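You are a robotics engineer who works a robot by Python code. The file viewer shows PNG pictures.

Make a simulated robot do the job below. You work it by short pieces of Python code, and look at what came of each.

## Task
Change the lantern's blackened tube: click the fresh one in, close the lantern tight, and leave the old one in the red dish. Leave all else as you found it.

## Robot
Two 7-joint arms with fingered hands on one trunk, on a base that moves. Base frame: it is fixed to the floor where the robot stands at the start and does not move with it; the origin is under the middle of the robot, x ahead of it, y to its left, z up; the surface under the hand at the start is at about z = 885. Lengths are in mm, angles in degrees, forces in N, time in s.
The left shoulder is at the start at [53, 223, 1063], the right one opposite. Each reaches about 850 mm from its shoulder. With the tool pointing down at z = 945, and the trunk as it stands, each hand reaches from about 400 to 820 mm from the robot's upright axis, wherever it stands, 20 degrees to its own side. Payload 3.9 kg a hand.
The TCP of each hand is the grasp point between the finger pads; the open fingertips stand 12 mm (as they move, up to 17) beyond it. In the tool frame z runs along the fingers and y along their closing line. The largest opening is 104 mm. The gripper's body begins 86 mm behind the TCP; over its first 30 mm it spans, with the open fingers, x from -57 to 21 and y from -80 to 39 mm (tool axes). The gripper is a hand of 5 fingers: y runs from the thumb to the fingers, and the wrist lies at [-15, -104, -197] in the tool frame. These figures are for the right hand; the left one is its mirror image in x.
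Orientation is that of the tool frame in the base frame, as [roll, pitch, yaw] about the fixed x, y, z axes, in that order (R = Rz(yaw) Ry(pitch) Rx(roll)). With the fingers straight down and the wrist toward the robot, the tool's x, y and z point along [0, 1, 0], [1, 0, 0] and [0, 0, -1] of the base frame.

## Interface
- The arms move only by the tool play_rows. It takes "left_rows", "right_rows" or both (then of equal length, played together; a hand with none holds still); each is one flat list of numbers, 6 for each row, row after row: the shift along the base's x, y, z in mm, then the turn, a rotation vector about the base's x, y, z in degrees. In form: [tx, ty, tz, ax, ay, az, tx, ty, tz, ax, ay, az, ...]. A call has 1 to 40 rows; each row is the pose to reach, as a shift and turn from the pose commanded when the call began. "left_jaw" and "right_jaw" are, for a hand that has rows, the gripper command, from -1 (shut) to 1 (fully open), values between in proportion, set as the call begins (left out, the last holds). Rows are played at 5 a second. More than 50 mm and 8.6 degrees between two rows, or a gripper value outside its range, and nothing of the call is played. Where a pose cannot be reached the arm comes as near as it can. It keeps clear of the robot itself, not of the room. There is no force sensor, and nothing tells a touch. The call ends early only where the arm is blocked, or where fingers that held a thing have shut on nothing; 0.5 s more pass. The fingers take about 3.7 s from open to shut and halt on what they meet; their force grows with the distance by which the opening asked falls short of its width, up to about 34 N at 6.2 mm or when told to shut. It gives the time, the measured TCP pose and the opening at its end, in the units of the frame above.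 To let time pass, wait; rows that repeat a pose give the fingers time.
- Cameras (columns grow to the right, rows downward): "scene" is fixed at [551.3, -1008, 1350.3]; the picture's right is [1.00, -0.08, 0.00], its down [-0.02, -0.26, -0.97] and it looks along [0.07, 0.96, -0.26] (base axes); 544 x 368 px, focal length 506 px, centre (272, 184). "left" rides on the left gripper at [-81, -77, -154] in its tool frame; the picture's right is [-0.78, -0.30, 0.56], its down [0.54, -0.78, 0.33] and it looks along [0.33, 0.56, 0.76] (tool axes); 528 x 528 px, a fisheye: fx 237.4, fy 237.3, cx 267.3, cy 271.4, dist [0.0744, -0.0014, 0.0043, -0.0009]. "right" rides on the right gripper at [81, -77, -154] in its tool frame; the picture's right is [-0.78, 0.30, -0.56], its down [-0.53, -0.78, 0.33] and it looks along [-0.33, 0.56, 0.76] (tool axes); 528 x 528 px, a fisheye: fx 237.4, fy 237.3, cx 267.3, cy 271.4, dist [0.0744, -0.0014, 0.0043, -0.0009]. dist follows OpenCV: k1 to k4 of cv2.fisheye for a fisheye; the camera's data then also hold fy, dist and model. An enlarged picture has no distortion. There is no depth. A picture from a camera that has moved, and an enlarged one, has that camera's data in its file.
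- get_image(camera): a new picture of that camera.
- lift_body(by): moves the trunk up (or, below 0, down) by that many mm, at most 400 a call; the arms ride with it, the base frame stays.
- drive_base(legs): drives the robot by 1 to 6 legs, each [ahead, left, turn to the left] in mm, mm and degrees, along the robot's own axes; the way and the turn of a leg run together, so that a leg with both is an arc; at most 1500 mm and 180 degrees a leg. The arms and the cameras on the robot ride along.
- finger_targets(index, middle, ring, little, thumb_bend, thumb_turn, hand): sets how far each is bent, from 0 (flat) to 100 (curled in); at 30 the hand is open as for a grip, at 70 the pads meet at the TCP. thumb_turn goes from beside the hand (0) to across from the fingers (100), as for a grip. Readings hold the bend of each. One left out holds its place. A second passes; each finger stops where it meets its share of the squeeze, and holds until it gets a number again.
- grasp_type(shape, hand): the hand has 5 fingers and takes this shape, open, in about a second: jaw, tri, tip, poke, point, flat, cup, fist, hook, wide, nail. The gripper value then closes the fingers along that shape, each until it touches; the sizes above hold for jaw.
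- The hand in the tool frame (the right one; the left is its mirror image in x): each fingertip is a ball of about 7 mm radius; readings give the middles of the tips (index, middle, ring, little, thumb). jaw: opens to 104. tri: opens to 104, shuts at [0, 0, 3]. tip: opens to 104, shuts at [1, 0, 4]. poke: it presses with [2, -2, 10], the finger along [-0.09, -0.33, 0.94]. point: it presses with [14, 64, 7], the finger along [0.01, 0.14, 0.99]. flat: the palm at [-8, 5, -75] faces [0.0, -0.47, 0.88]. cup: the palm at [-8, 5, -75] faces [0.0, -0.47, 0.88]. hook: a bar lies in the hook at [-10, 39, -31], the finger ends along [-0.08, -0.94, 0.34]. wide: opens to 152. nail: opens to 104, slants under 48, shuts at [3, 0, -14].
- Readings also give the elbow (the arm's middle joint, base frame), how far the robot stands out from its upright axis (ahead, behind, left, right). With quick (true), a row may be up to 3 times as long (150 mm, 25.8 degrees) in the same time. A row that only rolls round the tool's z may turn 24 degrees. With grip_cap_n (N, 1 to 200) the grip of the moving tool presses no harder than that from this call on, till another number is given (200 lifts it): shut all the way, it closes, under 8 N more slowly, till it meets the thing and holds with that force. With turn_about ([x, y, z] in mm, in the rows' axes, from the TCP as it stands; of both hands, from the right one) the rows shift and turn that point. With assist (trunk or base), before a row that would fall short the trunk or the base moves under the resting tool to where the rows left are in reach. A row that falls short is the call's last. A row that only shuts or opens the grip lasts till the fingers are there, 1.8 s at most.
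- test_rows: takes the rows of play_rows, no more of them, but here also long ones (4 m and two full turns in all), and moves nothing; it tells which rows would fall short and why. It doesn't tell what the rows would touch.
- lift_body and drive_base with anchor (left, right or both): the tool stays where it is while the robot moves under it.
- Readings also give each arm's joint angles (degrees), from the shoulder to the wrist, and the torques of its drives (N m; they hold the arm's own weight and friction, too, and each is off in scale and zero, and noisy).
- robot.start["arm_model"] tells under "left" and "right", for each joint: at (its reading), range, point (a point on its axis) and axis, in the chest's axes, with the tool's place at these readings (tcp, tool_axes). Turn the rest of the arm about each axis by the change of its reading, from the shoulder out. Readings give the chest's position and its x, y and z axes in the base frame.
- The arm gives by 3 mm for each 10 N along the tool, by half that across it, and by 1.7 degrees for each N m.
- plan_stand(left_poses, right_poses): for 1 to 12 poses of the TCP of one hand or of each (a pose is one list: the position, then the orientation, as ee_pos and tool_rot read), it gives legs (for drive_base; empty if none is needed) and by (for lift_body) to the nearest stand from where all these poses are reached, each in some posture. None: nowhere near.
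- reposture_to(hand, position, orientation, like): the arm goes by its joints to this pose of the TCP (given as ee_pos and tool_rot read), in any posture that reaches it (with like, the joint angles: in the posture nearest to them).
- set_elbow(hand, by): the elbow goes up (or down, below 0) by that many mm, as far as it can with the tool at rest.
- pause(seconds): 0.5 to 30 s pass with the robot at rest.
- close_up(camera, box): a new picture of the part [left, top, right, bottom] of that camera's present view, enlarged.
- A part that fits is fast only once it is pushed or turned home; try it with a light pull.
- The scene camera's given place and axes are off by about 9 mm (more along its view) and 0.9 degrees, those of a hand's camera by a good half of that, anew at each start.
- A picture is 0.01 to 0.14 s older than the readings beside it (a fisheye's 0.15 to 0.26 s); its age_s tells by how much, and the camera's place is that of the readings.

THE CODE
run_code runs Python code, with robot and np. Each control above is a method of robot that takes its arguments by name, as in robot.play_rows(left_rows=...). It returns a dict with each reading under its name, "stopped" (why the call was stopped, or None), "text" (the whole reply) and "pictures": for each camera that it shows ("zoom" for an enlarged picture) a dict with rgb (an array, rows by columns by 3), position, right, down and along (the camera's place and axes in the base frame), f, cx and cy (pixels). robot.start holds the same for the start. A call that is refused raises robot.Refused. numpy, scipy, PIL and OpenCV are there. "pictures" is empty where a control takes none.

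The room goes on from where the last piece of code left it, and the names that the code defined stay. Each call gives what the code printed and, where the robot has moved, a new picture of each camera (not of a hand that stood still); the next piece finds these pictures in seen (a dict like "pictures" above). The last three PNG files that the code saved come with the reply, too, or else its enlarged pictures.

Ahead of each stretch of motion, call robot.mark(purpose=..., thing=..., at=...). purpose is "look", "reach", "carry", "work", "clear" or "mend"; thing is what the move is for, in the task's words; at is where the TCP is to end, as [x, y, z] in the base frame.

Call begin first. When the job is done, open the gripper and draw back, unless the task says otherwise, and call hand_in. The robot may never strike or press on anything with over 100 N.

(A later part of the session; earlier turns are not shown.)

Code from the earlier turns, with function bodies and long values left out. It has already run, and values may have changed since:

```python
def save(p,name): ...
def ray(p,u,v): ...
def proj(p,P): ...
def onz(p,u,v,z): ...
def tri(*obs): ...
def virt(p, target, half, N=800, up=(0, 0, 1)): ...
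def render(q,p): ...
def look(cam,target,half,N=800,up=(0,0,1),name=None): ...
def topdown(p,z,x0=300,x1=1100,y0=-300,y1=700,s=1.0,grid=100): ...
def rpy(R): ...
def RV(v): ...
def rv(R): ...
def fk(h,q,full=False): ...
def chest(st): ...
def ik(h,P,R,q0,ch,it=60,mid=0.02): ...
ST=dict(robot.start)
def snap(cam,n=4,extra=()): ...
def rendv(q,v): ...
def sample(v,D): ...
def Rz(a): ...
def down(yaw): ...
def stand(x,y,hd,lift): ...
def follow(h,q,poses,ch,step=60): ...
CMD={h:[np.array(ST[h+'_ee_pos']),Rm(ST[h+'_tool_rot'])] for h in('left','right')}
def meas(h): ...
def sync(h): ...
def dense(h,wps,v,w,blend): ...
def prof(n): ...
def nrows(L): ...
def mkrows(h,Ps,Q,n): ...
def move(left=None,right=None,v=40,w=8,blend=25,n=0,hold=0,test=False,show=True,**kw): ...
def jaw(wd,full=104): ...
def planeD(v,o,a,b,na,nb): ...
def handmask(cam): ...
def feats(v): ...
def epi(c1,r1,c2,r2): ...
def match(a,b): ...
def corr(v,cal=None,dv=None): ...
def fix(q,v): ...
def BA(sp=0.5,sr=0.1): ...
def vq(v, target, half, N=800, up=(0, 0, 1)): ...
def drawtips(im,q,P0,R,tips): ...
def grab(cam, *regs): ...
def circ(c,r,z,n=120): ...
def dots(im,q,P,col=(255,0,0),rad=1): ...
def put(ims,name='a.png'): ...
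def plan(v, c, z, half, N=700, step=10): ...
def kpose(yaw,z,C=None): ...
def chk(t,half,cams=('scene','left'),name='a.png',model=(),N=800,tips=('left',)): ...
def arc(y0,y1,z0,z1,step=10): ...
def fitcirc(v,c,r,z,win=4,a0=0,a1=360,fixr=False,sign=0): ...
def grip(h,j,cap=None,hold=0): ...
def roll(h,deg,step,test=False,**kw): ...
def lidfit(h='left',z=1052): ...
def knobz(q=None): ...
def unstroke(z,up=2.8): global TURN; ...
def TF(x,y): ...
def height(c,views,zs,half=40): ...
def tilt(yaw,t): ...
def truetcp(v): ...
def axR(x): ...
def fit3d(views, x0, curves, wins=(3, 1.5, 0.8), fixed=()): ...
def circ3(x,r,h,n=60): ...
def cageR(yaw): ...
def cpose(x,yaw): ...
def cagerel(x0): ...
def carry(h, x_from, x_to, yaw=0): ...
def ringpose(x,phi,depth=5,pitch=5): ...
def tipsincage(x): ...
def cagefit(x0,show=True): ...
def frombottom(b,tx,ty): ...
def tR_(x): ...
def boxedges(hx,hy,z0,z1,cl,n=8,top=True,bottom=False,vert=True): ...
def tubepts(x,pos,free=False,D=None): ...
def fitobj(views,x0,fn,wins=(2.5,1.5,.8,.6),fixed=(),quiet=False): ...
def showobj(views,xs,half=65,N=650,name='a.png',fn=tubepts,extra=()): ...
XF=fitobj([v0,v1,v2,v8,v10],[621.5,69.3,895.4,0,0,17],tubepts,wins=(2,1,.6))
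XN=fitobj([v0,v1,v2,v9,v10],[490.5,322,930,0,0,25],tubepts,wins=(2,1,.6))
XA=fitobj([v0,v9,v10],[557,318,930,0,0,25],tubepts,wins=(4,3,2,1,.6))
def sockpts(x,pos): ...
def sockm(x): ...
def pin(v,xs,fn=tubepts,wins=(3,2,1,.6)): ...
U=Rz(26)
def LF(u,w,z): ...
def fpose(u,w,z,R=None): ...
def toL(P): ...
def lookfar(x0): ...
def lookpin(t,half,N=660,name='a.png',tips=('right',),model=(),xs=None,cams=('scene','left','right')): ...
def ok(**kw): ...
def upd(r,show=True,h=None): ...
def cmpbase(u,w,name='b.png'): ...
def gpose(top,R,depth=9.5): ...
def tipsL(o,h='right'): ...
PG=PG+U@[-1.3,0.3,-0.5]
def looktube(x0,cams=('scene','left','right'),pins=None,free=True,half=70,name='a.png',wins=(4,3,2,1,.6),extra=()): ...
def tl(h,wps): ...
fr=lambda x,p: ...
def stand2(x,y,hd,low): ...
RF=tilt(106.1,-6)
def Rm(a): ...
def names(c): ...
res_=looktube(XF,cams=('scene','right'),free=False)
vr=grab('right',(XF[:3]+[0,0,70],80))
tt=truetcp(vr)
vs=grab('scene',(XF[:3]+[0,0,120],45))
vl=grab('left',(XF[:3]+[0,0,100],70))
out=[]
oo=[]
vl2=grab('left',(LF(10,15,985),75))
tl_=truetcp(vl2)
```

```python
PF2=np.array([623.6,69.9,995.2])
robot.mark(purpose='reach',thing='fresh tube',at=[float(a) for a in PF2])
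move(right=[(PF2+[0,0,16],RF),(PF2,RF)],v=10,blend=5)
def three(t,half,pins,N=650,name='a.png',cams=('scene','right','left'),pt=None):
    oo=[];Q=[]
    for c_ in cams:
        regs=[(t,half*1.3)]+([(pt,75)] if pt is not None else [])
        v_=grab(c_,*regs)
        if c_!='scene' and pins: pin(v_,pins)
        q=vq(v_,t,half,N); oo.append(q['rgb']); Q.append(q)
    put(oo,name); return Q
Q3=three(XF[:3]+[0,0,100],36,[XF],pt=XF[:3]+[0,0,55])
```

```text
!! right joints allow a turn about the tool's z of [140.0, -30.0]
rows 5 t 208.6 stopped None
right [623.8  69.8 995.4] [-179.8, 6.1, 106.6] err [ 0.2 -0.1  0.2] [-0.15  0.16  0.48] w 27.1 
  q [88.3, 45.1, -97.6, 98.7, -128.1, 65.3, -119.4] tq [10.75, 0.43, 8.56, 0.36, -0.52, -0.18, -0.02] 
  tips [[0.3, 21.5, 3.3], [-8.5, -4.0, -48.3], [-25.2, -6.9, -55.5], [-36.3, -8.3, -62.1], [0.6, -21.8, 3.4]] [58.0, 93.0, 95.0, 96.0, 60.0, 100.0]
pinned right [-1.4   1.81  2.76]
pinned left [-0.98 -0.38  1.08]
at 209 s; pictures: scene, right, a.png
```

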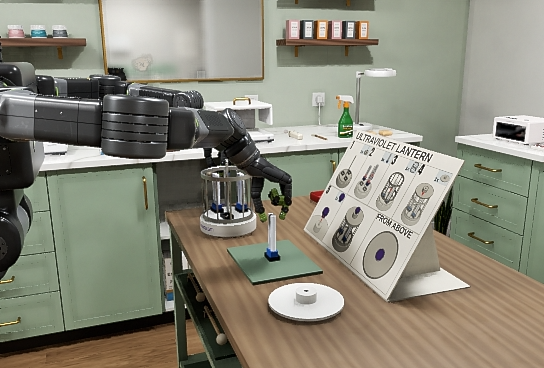

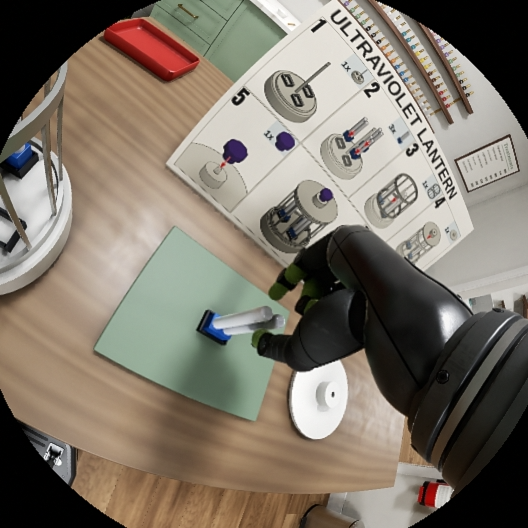

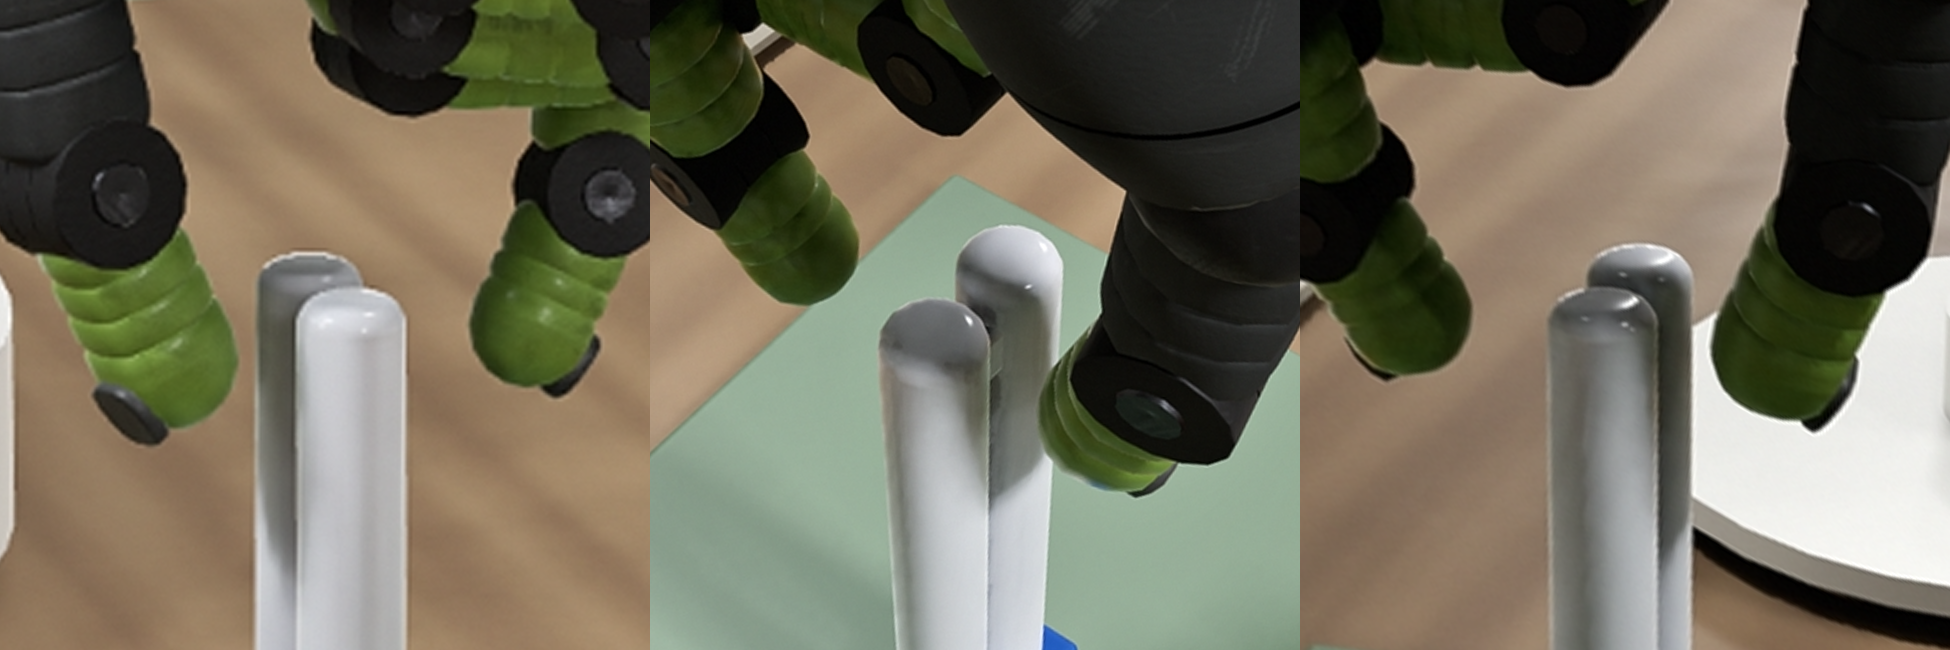

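```python
PF3=np.array([621.3,68.6,994.2])
robot.mark(purpose='reach',thing='fresh tube',at=[float(a) for a in PF3])
move(right=[(PF3,RF)],v=10,right_jaw=-1,grip_cap_n=15,hold=6)
Q3=three(XF[:3]+[0,0,70],76,None)
```

```text
!! right joints allow a turn about the tool's z of [140.0, -30.0]
rows 1 t 210.4 stopped None
right [621.3  67.9 993.5] [-179.9, 6.2, 106.4] err [ 0.  -0.7 -0.7] [-0.22  0.04  0.29] w 6.5 
  q [88.2, 45.5, -97.7, 99.2, -128.4, 65.3, -119.1] tq [11.19, 0.23, 8.81, 0.72, -0.48, -0.1, -0.02] 
  tips [[1.2, 8.7, 4.2], [-9.2, -4.1, -53.1], [-24.7, -7.2, -62.9], [-36.5, -7.3, -67.9], [0.2, -12.0, 2.9]] [68.0, 98.0, 100.0, 100.0, 66.0, 100.0]
at 210 s; pictures: scene, right, a.png
```

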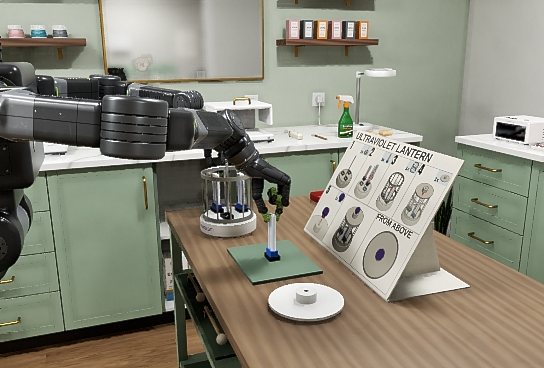

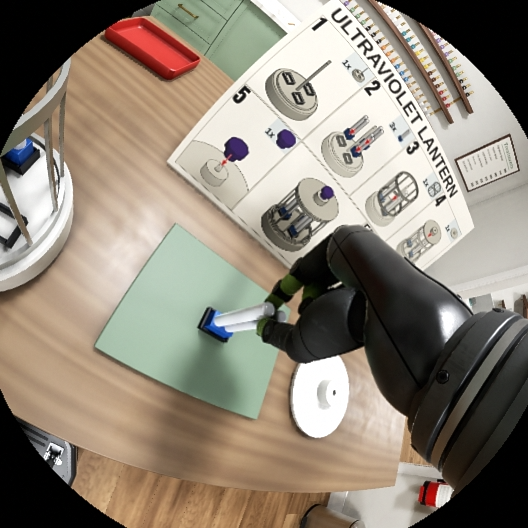

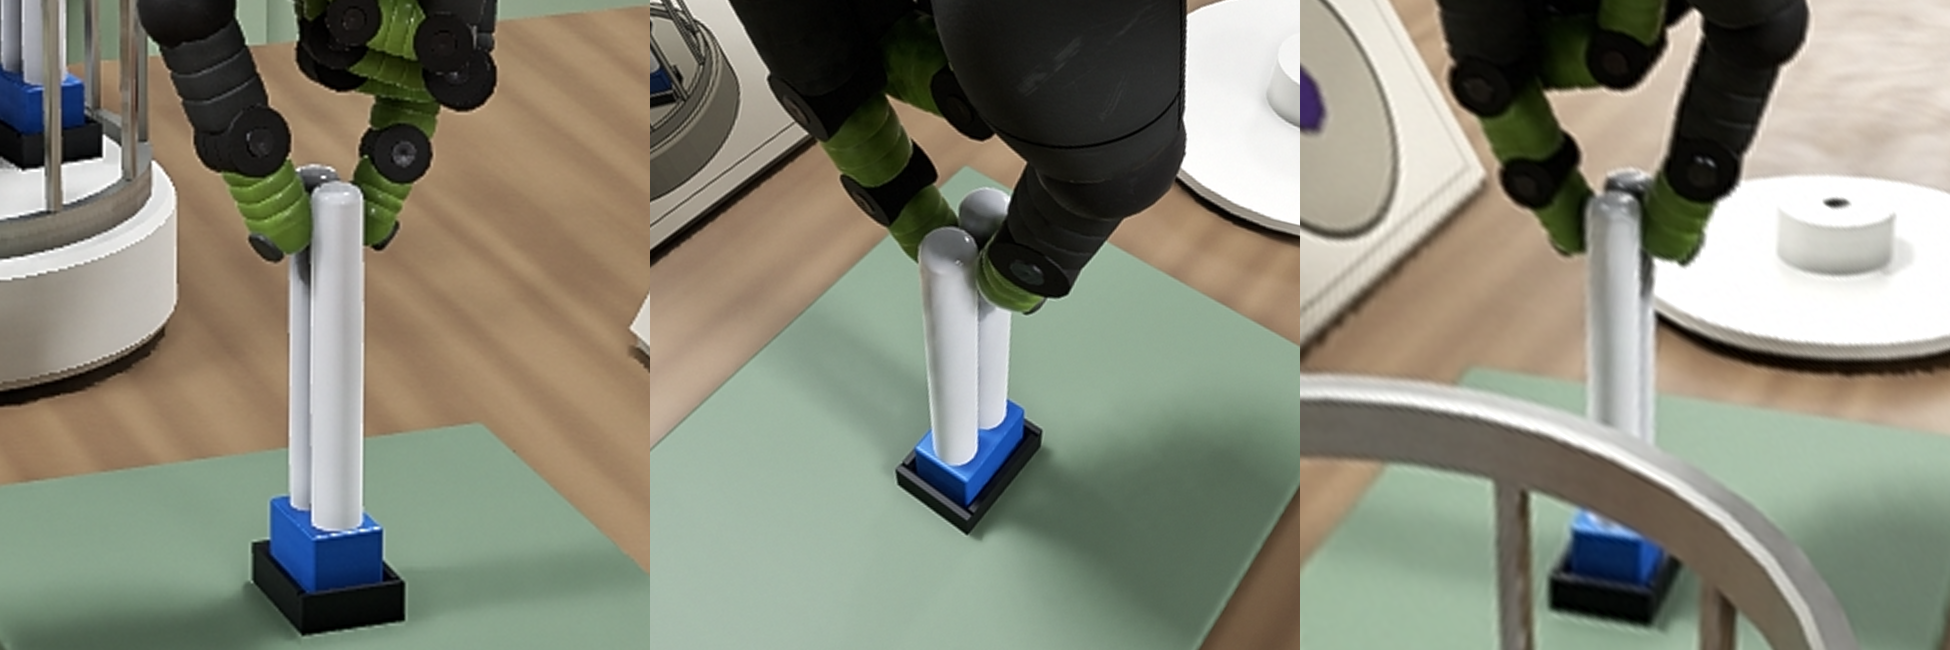

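```python
robot.mark(purpose='carry',thing='fresh tube',at=[float(a) for a in PG])
move(right=[(PF3+[0,0,50],RF)],v=10)
x0=XF.copy(); x0[2]+=50
res_=looktube(x0,cams=('scene','right'),free=True)
```

```text
!! right joints allow a turn about the tool's z of [140.0, -30.0]
rows 7 t 212.4 stopped None
right [ 624.2   68.4 1043.7] [-179.8, 6.1, 106.6] err [ 2.9 -0.2 -0.5] [-0.15  0.16  0.48] w 5.9 
  q [92.9, 46.0, -95.2, 100.0, -122.9, 69.5, -122.5] tq [11.31, -0.34, 9.18, 0.44, -0.44, -0.11, -0.04] 
  tips [[1.2, 8.7, 4.2], [-8.1, -2.1, -59.4], [-24.8, -5.2, -66.4], [-37.3, -5.6, -69.9], [0.2, -12.0, 2.9]] [67.0, 100.0, 100.0, 100.0, 66.0, 100.0]
fit [620.8   69.02 946.19   0.42   0.96  19.11] top [ 622.57   68.25 1052.17] inl 102 of 143
foot [ -11.28 -252.38  946.19] top [ -10.02 -253.85 1052.17]
at 212 s; pictures: scene, right, a.png
```

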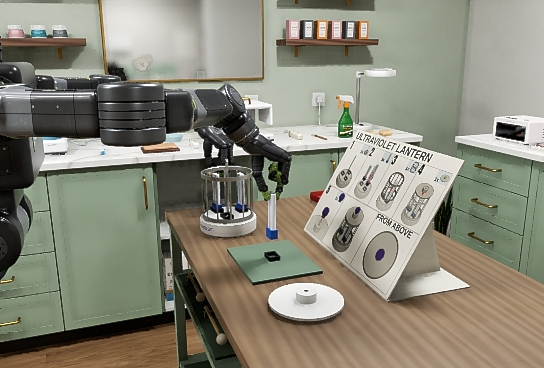

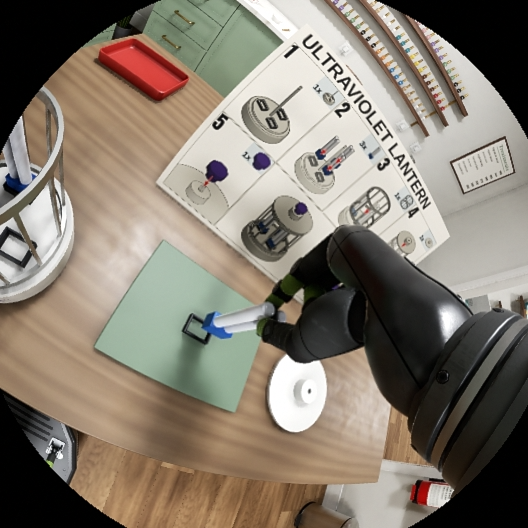

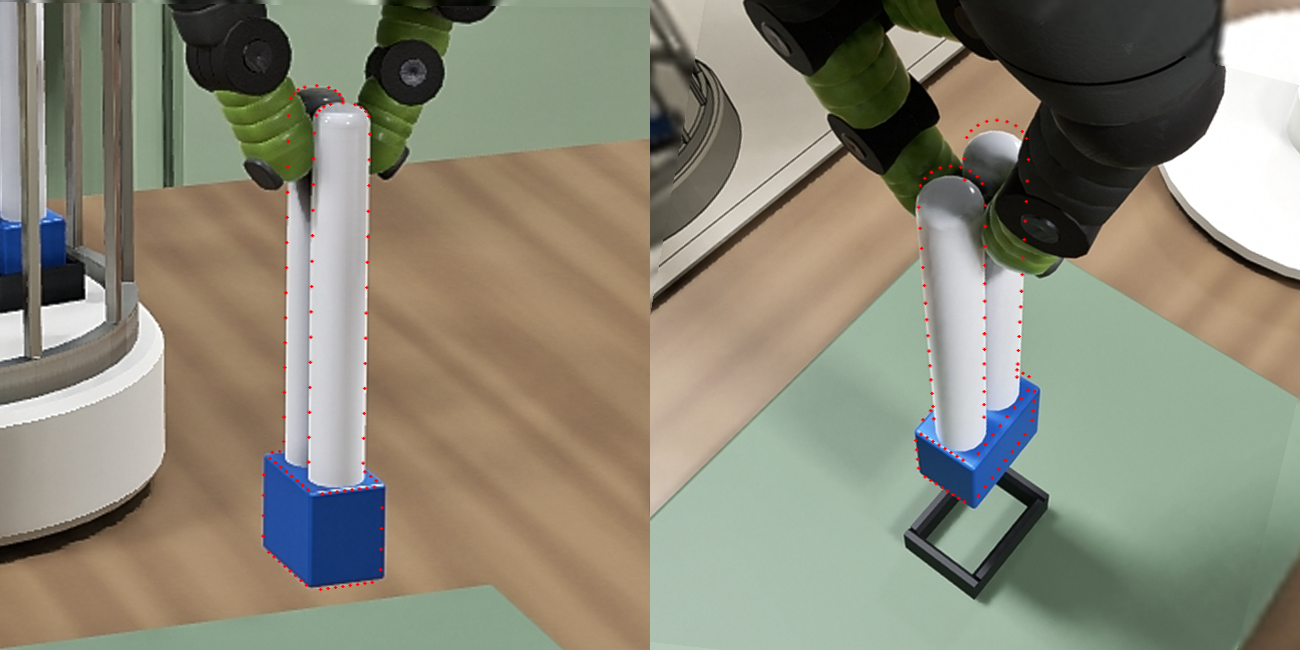

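```python
RI=tilt(113.5,-6)
PI=np.array([517.8,264.0,1049.5])
kw=dict(right=[(np.array([600,105,1140.]),RF),(np.array([548,205,1178.]),RI),(np.array([PI[0],PI[1],1178.]),RI),(np.array([PI[0],PI[1],1135.]),RI)],v=28,blend=18)
ok(**kw); move(**kw)
move(right=[(PI,RI)],v=16)
x0=np.array([517.7,264.2,951,0.3,0.9,26.3])
res_=looktube(x0,pins=[XN,XA],free=True)
```

```text
14 rows: every row is in reach
right fingertips at the last pose, as now bent (base frame): [[526.0, 268.0, 1130.0], [517.0, 261.0, 1194.0], [521.0, 246.0, 1203.0], [525.0, 235.0, 1208.0], [507.0, 259.0, 1131.0]]
  !! right joints allow a turn about the tool's z of [110.0, -40.0]
rows 14 t 216.4 stopped None
right [ 517.5  264.6 1135.5] [-179.7, 6.2, 113.7] err [-0.3  0.6  0.5] [-0.3   0.19  0.17] w 5.9 
  q [102.8, 17.6, -90.7, 97.2, -114.4, 84.5, -110.0] tq [11.23, -0.35, 8.27, -1.28, -0.65, -0.08, -0.05] 
  tips [[1.2, 8.7, 4.2], [-8.1, -2.1, -59.4], [-24.8, -5.2, -66.4], [-37.3, -5.6, -69.9], [0.2, -12.0, 2.9]] [67.0, 100.0, 100.0, 100.0, 66.0, 100.0]
  !! right joints allow a turn about the tool's z of [120.0, -50.0]
rows 7 t 218.3 stopped None
right [ 518.6  263.  1049.7] [-179.7, 6.2, 113.7] err [ 0.8 -1.   0.2] [-0.3   0.19  0.17] w 5.9 
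  q [95.2, 18.1, -96.7, 99.3, -123.5, 79.2, -104.7] tq [11.37, 0.55, 8.22, -0.03, -0.64, 0.03, 0.01] 
  tips [[1.2, 8.7, 4.2], [-8.1, -2.1, -59.4], [-24.8, -5.2, -66.4], [-37.3, -5.6, -69.9], [0.2, -12.0, 2.9]] [67.0, 100.0, 100.0, 100.0, 66.0, 100.0]
pinned left [0.12 1.64 1.65]
pinned right [-0.46 -0.6   0.54]
fit [515.53 263.17 952.32  -0.77   1.6   25.71] top [ 518.49  264.59 1058.27] inl 180 of 248
foot [-20.78 -31.73 952.32] top [ -17.5   -31.76 1058.27]
at 218 s; pictures: scene, right, a.png
```

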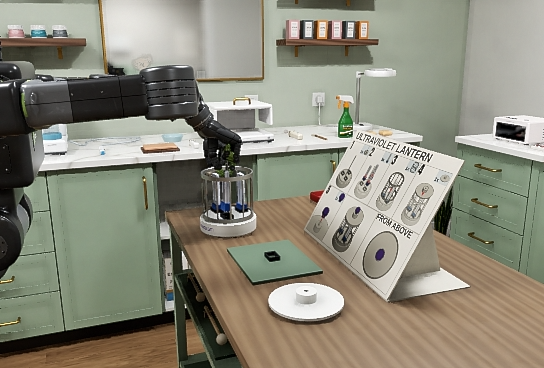

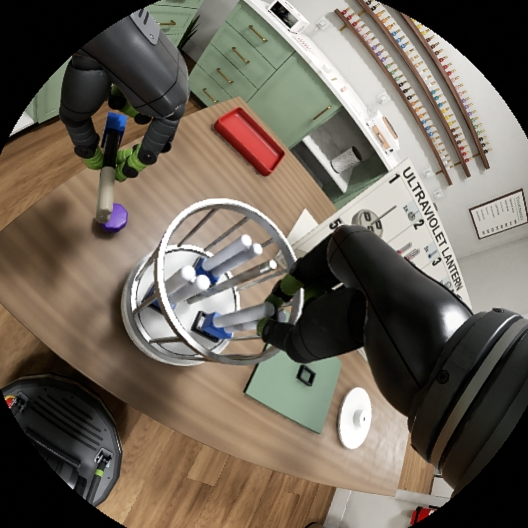

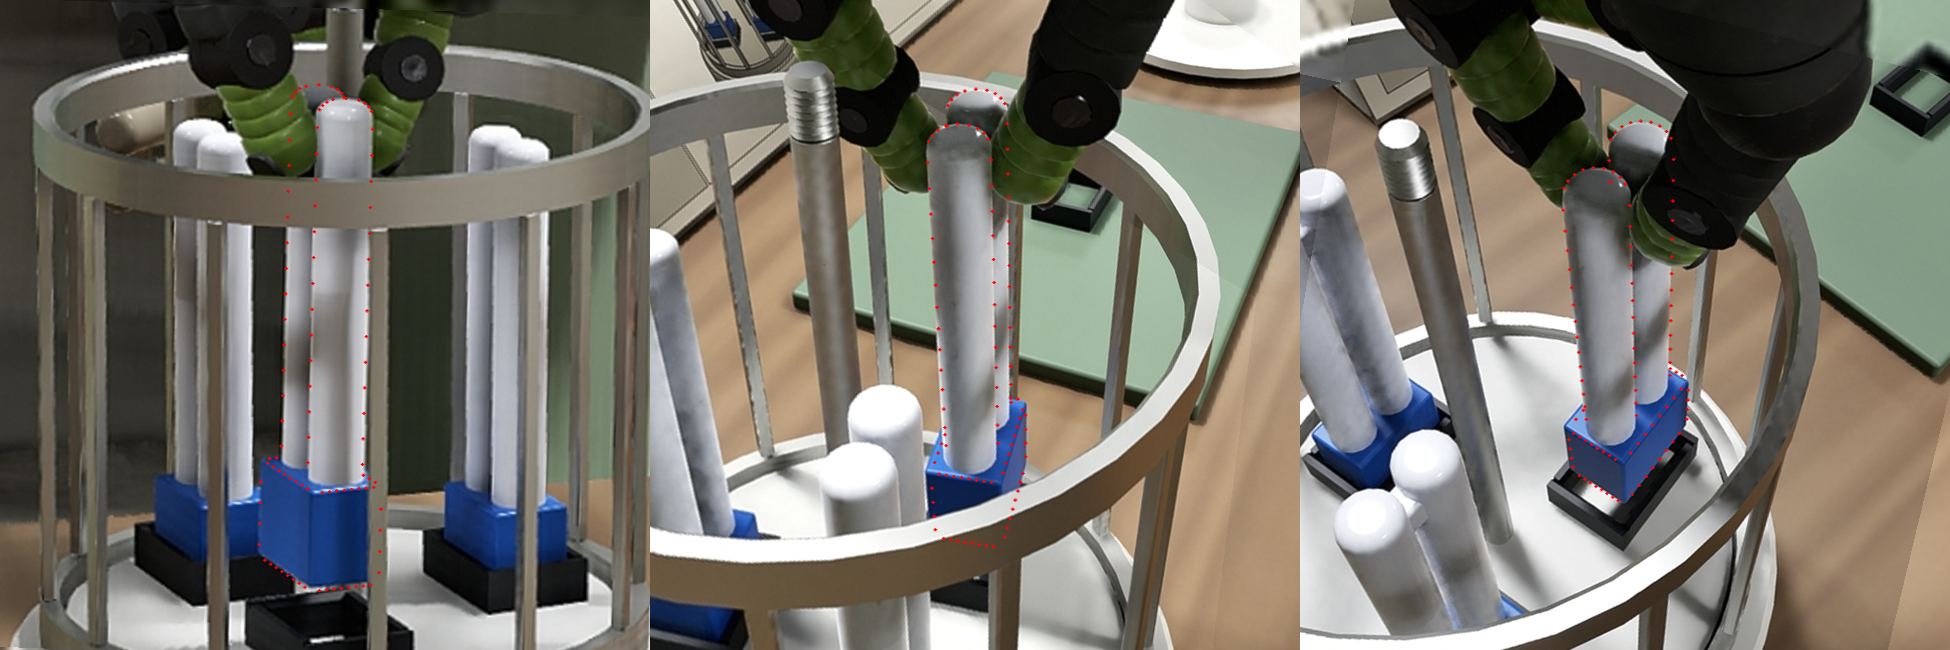

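```python
wh=U[:,1]; uh=U[:,0]
RI2=Rz(0.5)@RV(-1.8*wh)@RI
PI2=np.array([517.7,263.9,1041.5])
move(right=[(PI2,RI2)],v=4)
x0=np.array([517.7,264.2,944,0,0,26.3])
res_=looktube(x0,pins=[XN,XA],free=True)
Q3=three(LF(-18,-32,945),26,[XN,XA],name='b.png',pt=LF(10,15,985))
```

```text
!! right joints allow a turn about the tool's z of [130.0, -50.0]
rows 2 t 219.1 stopped None
right [ 518.1  264.5 1041.2] [178.5, 6.2, 114.0] err [ 0.4  0.6 -0.3] [-0.38  0.17  0.16] w 5.9 
  q [94.3, 18.5, -97.7, 100.5, -126.5, 78.2, -103.2] tq [11.48, 0.46, 8.47, 0.17, -0.66, -0.05, 0.0] 
  tips [[1.2, 8.7, 4.2], [-8.1, -2.1, -59.4], [-24.8, -5.2, -66.4], [-37.3, -5.6, -69.9], [0.2, -12.0, 2.9]] [67.0, 100.0, 100.0, 100.0, 66.0, 100.0]
pinned left [0.32 1.81 1.58]
pinned right [-0.35  1.07  2.33]
fit [517.81 266.32 944.13   0.67   0.42  25.52] top [ 518.6   265.09 1050.12] inl 149 of 211
foot [-17.35 -29.9  944.13] top [ -17.19  -31.35 1050.12]
pinned right [-0.41  1.09  2.32]
pinned left [0.56 1.62 1.35]
at 219 s; pictures: scene, right, a.png, b.png
```

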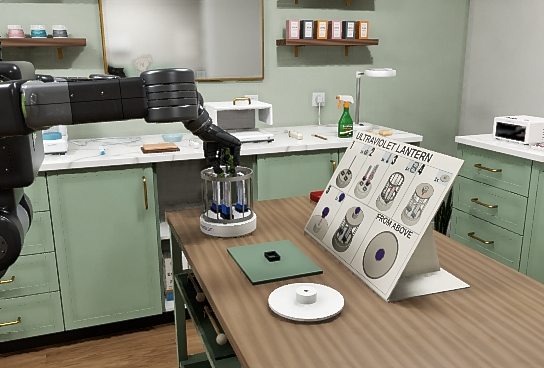

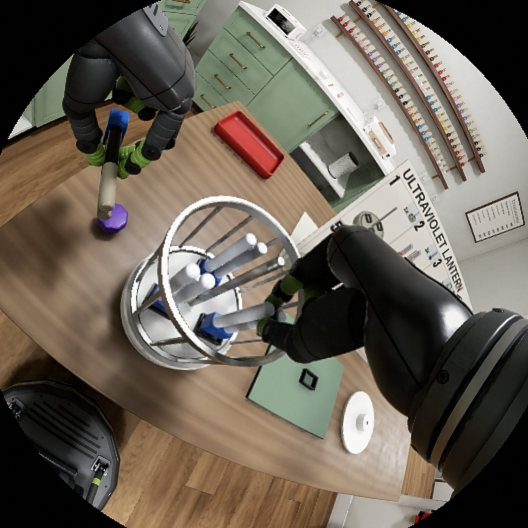

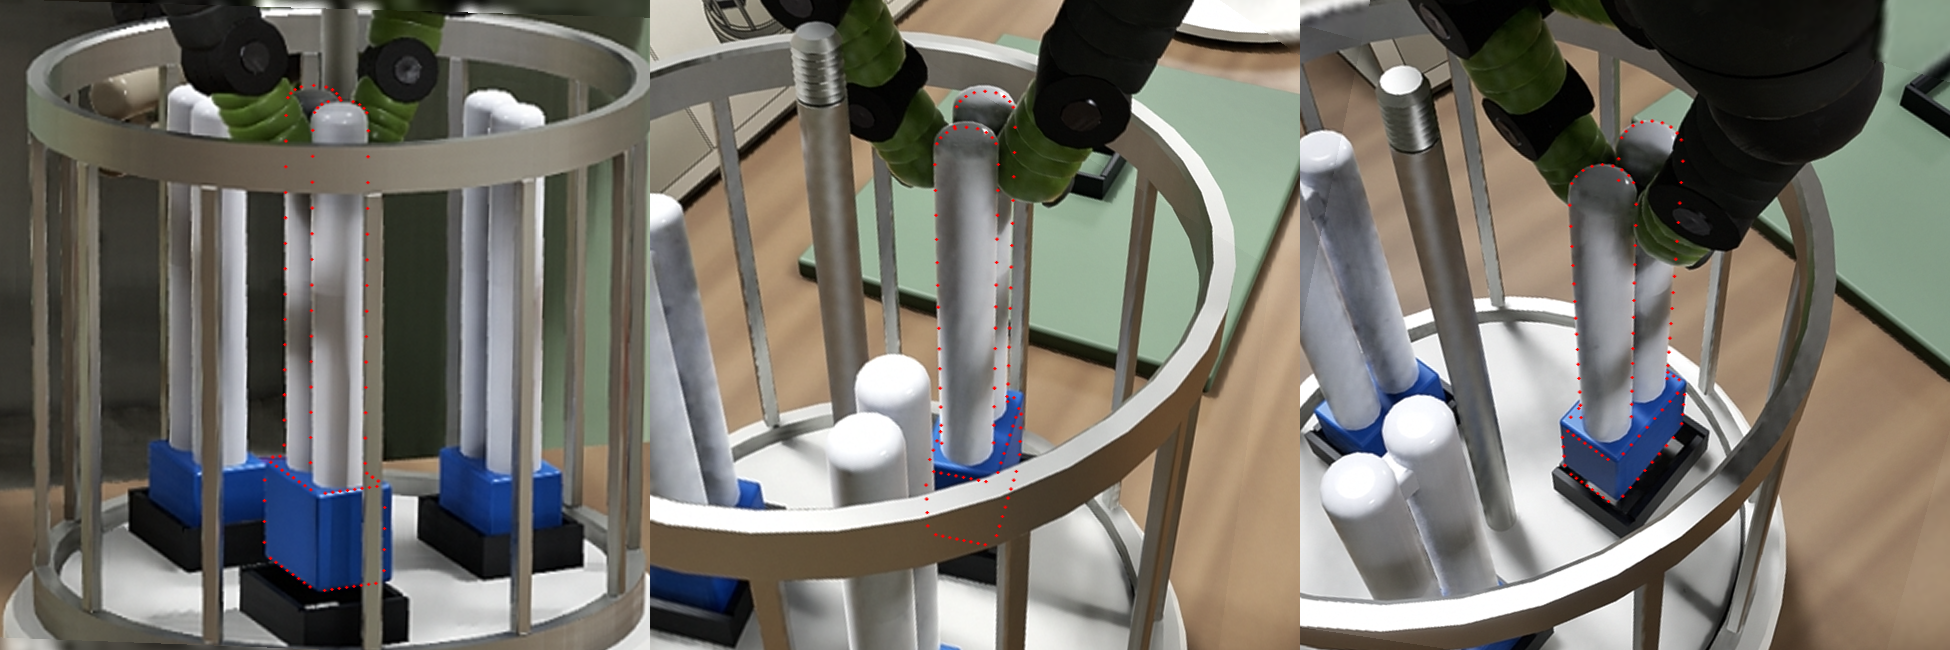

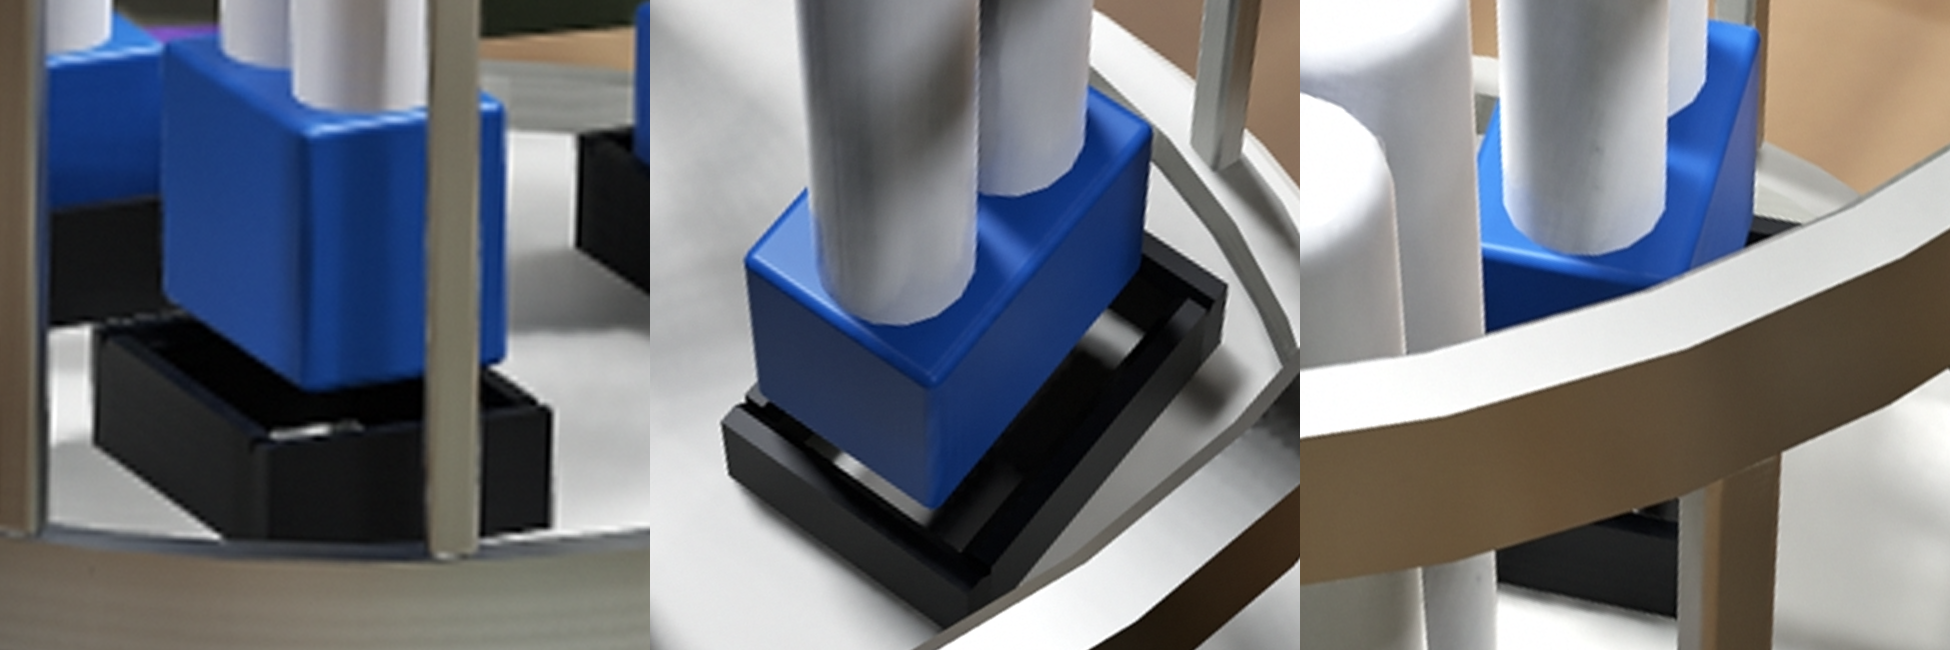

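```python
PI3=np.array([517.1,262.4,1040.])
move(right=[(PI3,RI2),(PI3+[0,0,-9],RI2)],v=2.5,blend=1)
Q3=three(LF(-18,-32,945),26,[XN,XA],name='b.png',pt=LF(10,15,985))
res_=looktube(np.array([517.7,264.2,934,0,0,26.3]),pins=[XN,XA],free=False)
```

```text
!! right joints allow a turn about the tool's z of [130.0, -50.0]
rows 6 t 220.6 stopped None
right [ 517.   262.  1030.3] [178.5, 6.2, 114.0] err [-0.1 -0.4 -0.7] [-0.38  0.17  0.16] w 5.9 
  q [93.3, 18.6, -98.5, 100.9, -127.9, 77.7, -102.2] tq [11.42, 0.06, 8.38, -0.12, -0.53, -0.01, 0.0] 
  tips [[1.2, 8.7, 4.2], [-8.1, -2.1, -59.4], [-25.0, -3.8, -65.8], [-37.3, -5.6, -69.9], [1.0, -10.9, 3.5]] [67.0, 100.0, 100.0, 100.0, 66.0, 100.0]
pinned right [0.82 0.73 2.3 ]
pinned left [0.25 1.65 1.56]
pinned left [0.24 1.66 1.54]
pinned right [0.77 0.72 2.38]
fit [516.81 264.12 934.18   0.01   0.02  25.51] top [ 516.85  264.09 1040.18] inl 125 of 180
foot [-19.22 -31.44 934.18] top [ -19.19  -31.48 1040.18]
at 221 s; pictures: scene, right, b.png, a.png
```

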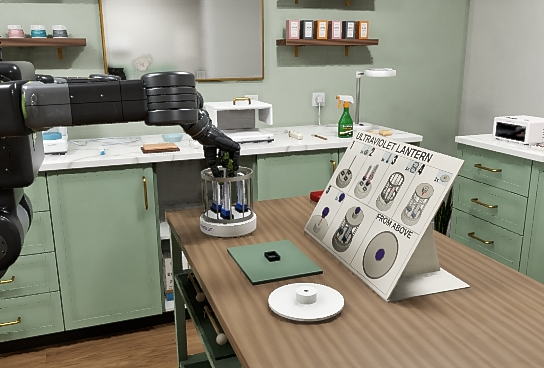

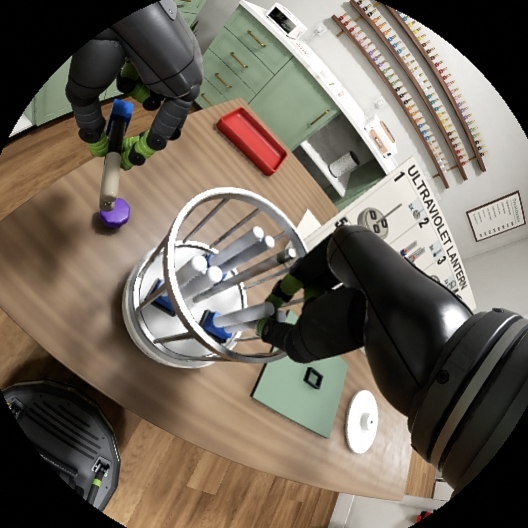

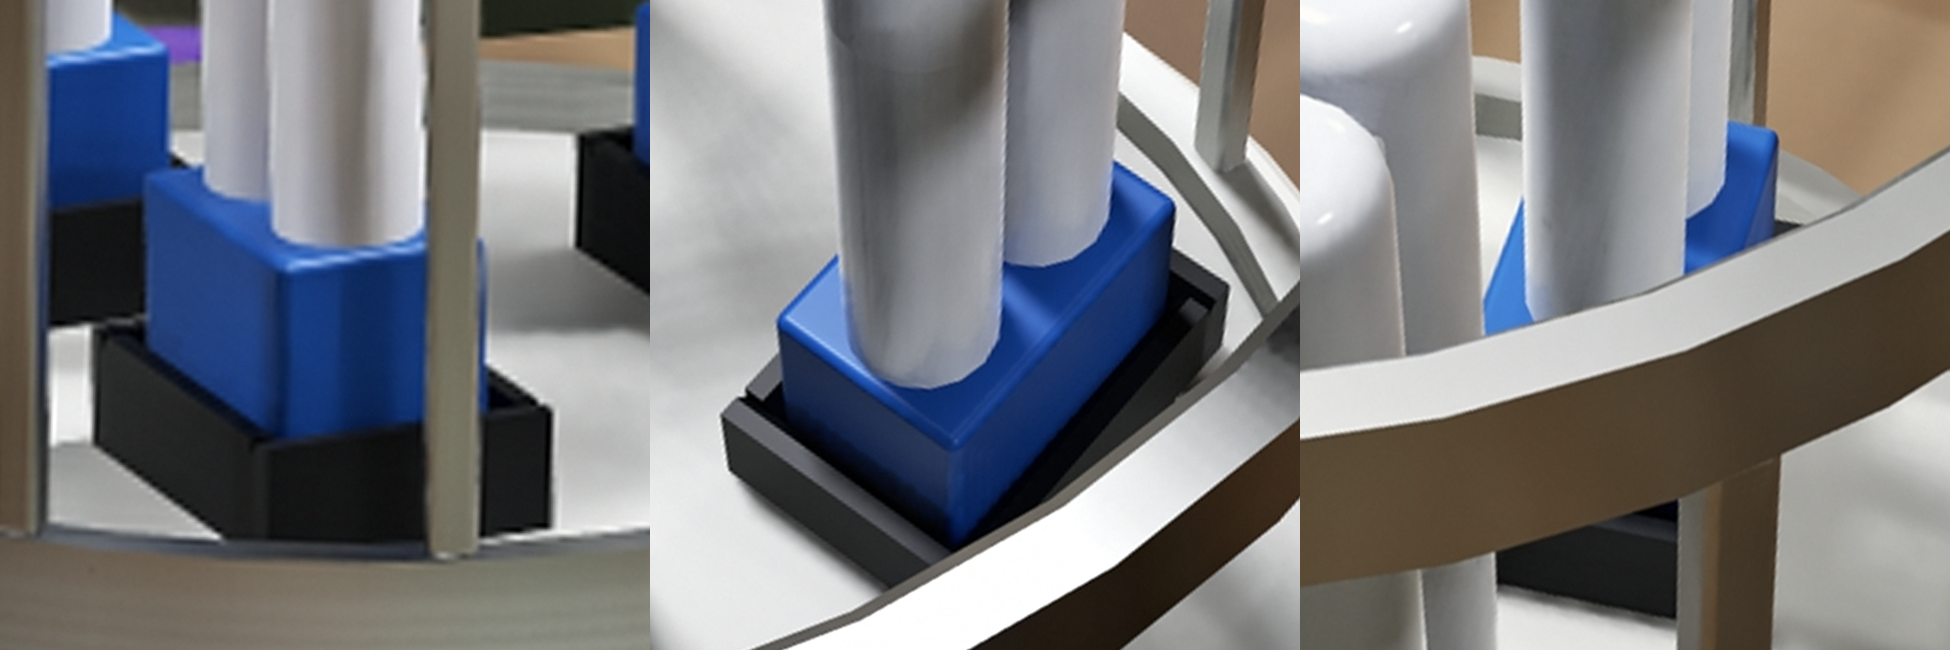

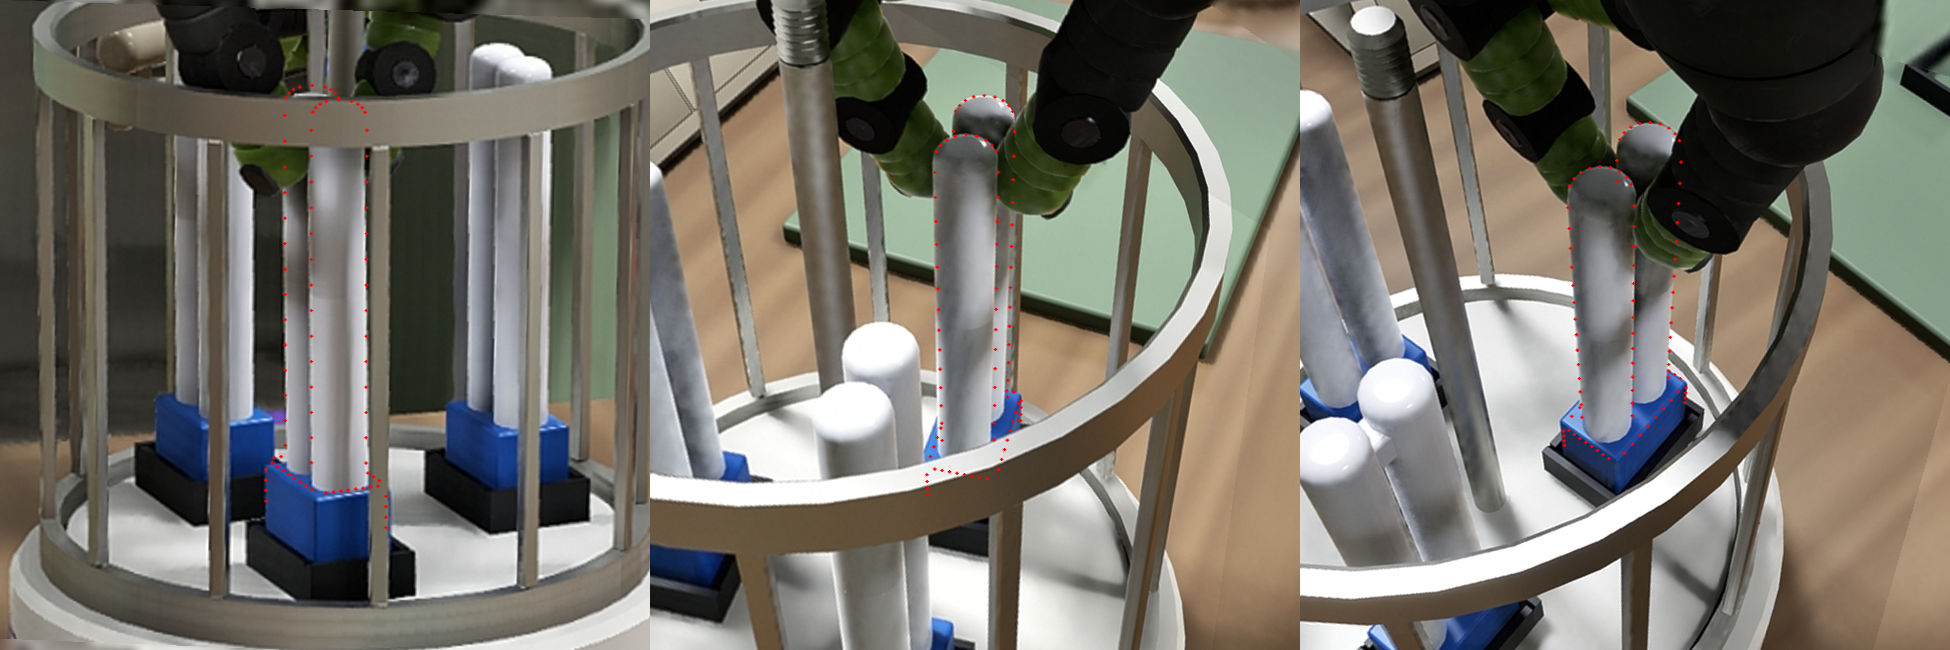

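```python
PI4=np.array([517.7,262.7,1023.5])
robot.mark(purpose='work',thing='fresh tube',at=[float(a) for a in PI4])
move(right=[(PI4,RI2)],v=2,hold=1)
cmpbase(-18,-32)
Q3=three(LF(-25,-32,1035),50,[XN,XA],name='a.png',pt=LF(10,15,985))
```

```text
!! right joints allow a turn about the tool's z of [130.0, -50.0]
rows 5 t 221.9 stopped None
right [ 518.   263.7 1028.2] [178.1, 6.1, 113.9] err [0.3 1.  4.7] [-0.13 -0.16  0.1 ] w 6.5 
  q [93.0, 18.5, -98.8, 100.7, -128.7, 77.3, -101.9] tq [7.9, -0.7, 4.05, 0.61, 0.33, -0.17, -0.03] 
  tips [[1.2, 8.7, 4.2], [-8.1, -2.1, -59.4], [-25.7, -3.8, -65.6], [-37.3, -5.6, -69.9], [-0.1, -12.4, 3.0]] [67.0, 100.0, 100.0, 100.0, 67.0, 100.0]
pinned right [0.8  0.9  0.92]
pinned left [-0.06  1.79  2.02]
at 222 s; pictures: scene, b.png, a.png
```

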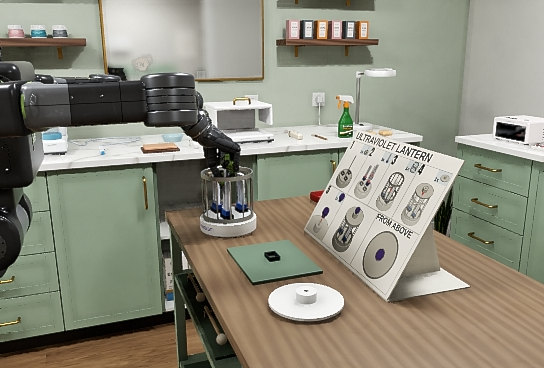

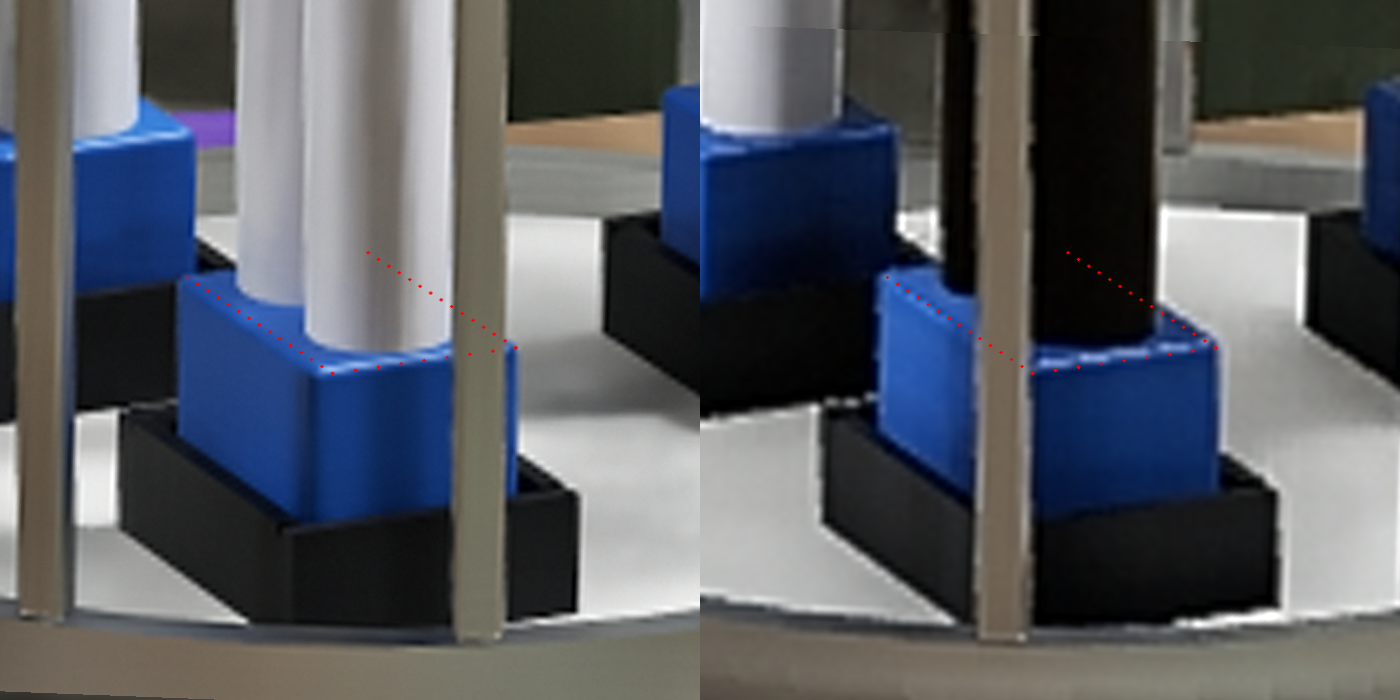

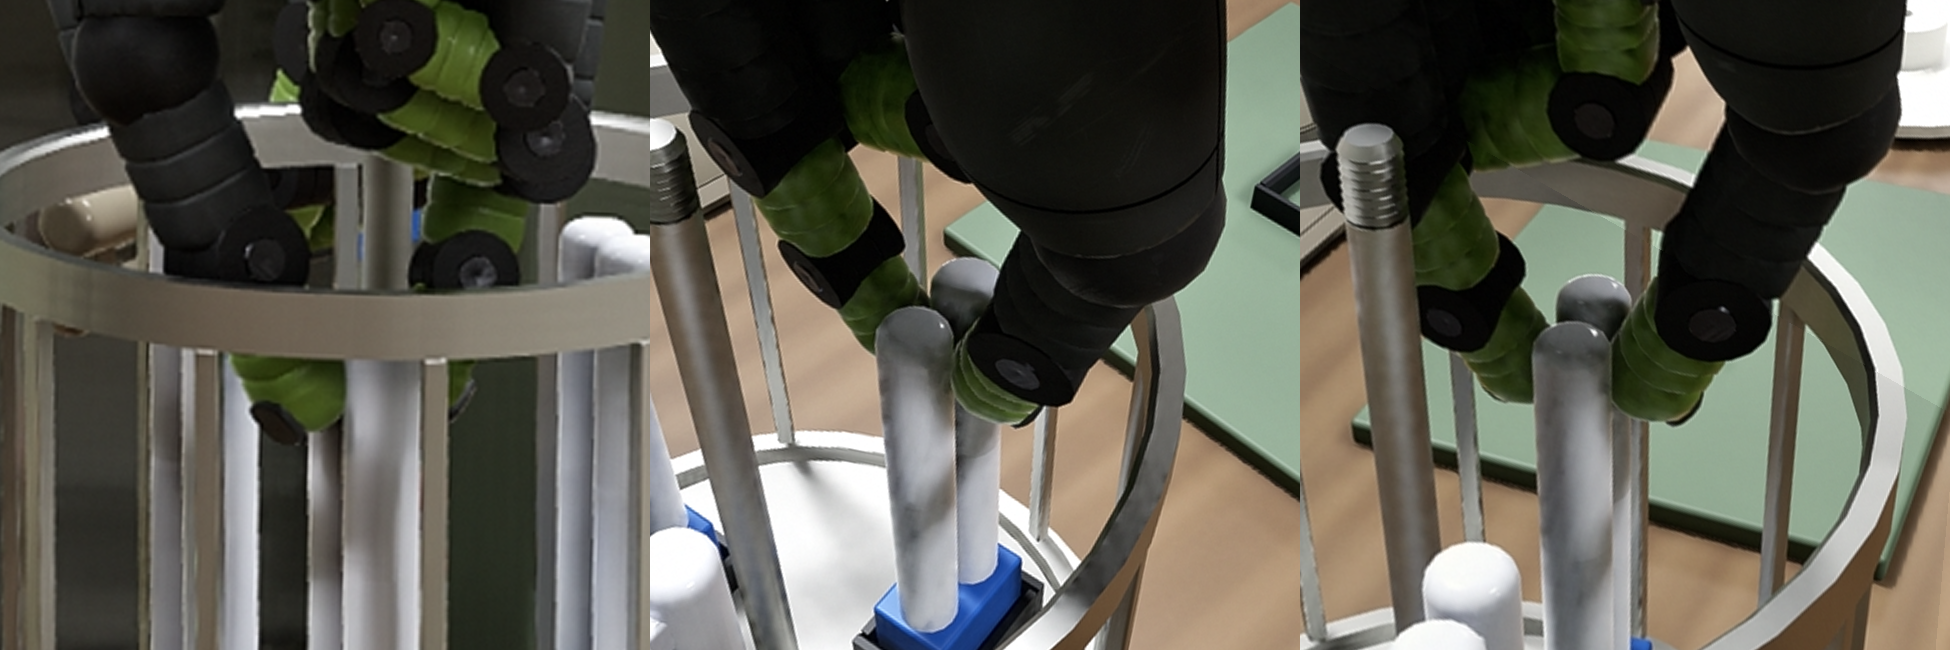

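```python
PI5=np.array([517.7,262.7,1030.3])
robot.mark(purpose='work',thing='fresh tube',at=[float(a) for a in PI5])
move(right=[(PI5,RI2)],v=2.5,hold=1)
cmpbase(-18,-32)
```

```text
!! right joints allow a turn about the tool's z of [130.0, -50.0]
rows 4 t 223.2 stopped None
right [ 518.5  262.6 1029.7] [178.3, 6.2, 114.0] err [ 0.8 -0.1 -0.6] [-0.3  -0.02  0.18] w 6.4 
  q [93.3, 18.5, -98.7, 100.7, -128.1, 77.5, -102.2] tq [12.16, -0.45, 9.57, 0.66, -0.72, -0.19, 0.04] 
  tips [[1.2, 8.7, 4.2], [-8.1, -2.1, -59.4], [-25.7, -3.8, -65.6], [-37.3, -5.6, -69.9], [-0.1, -12.4, 3.0]] [67.0, 100.0, 100.0, 100.0, 67.0, 100.0]
at 223 s; pictures: scene, b.png
```

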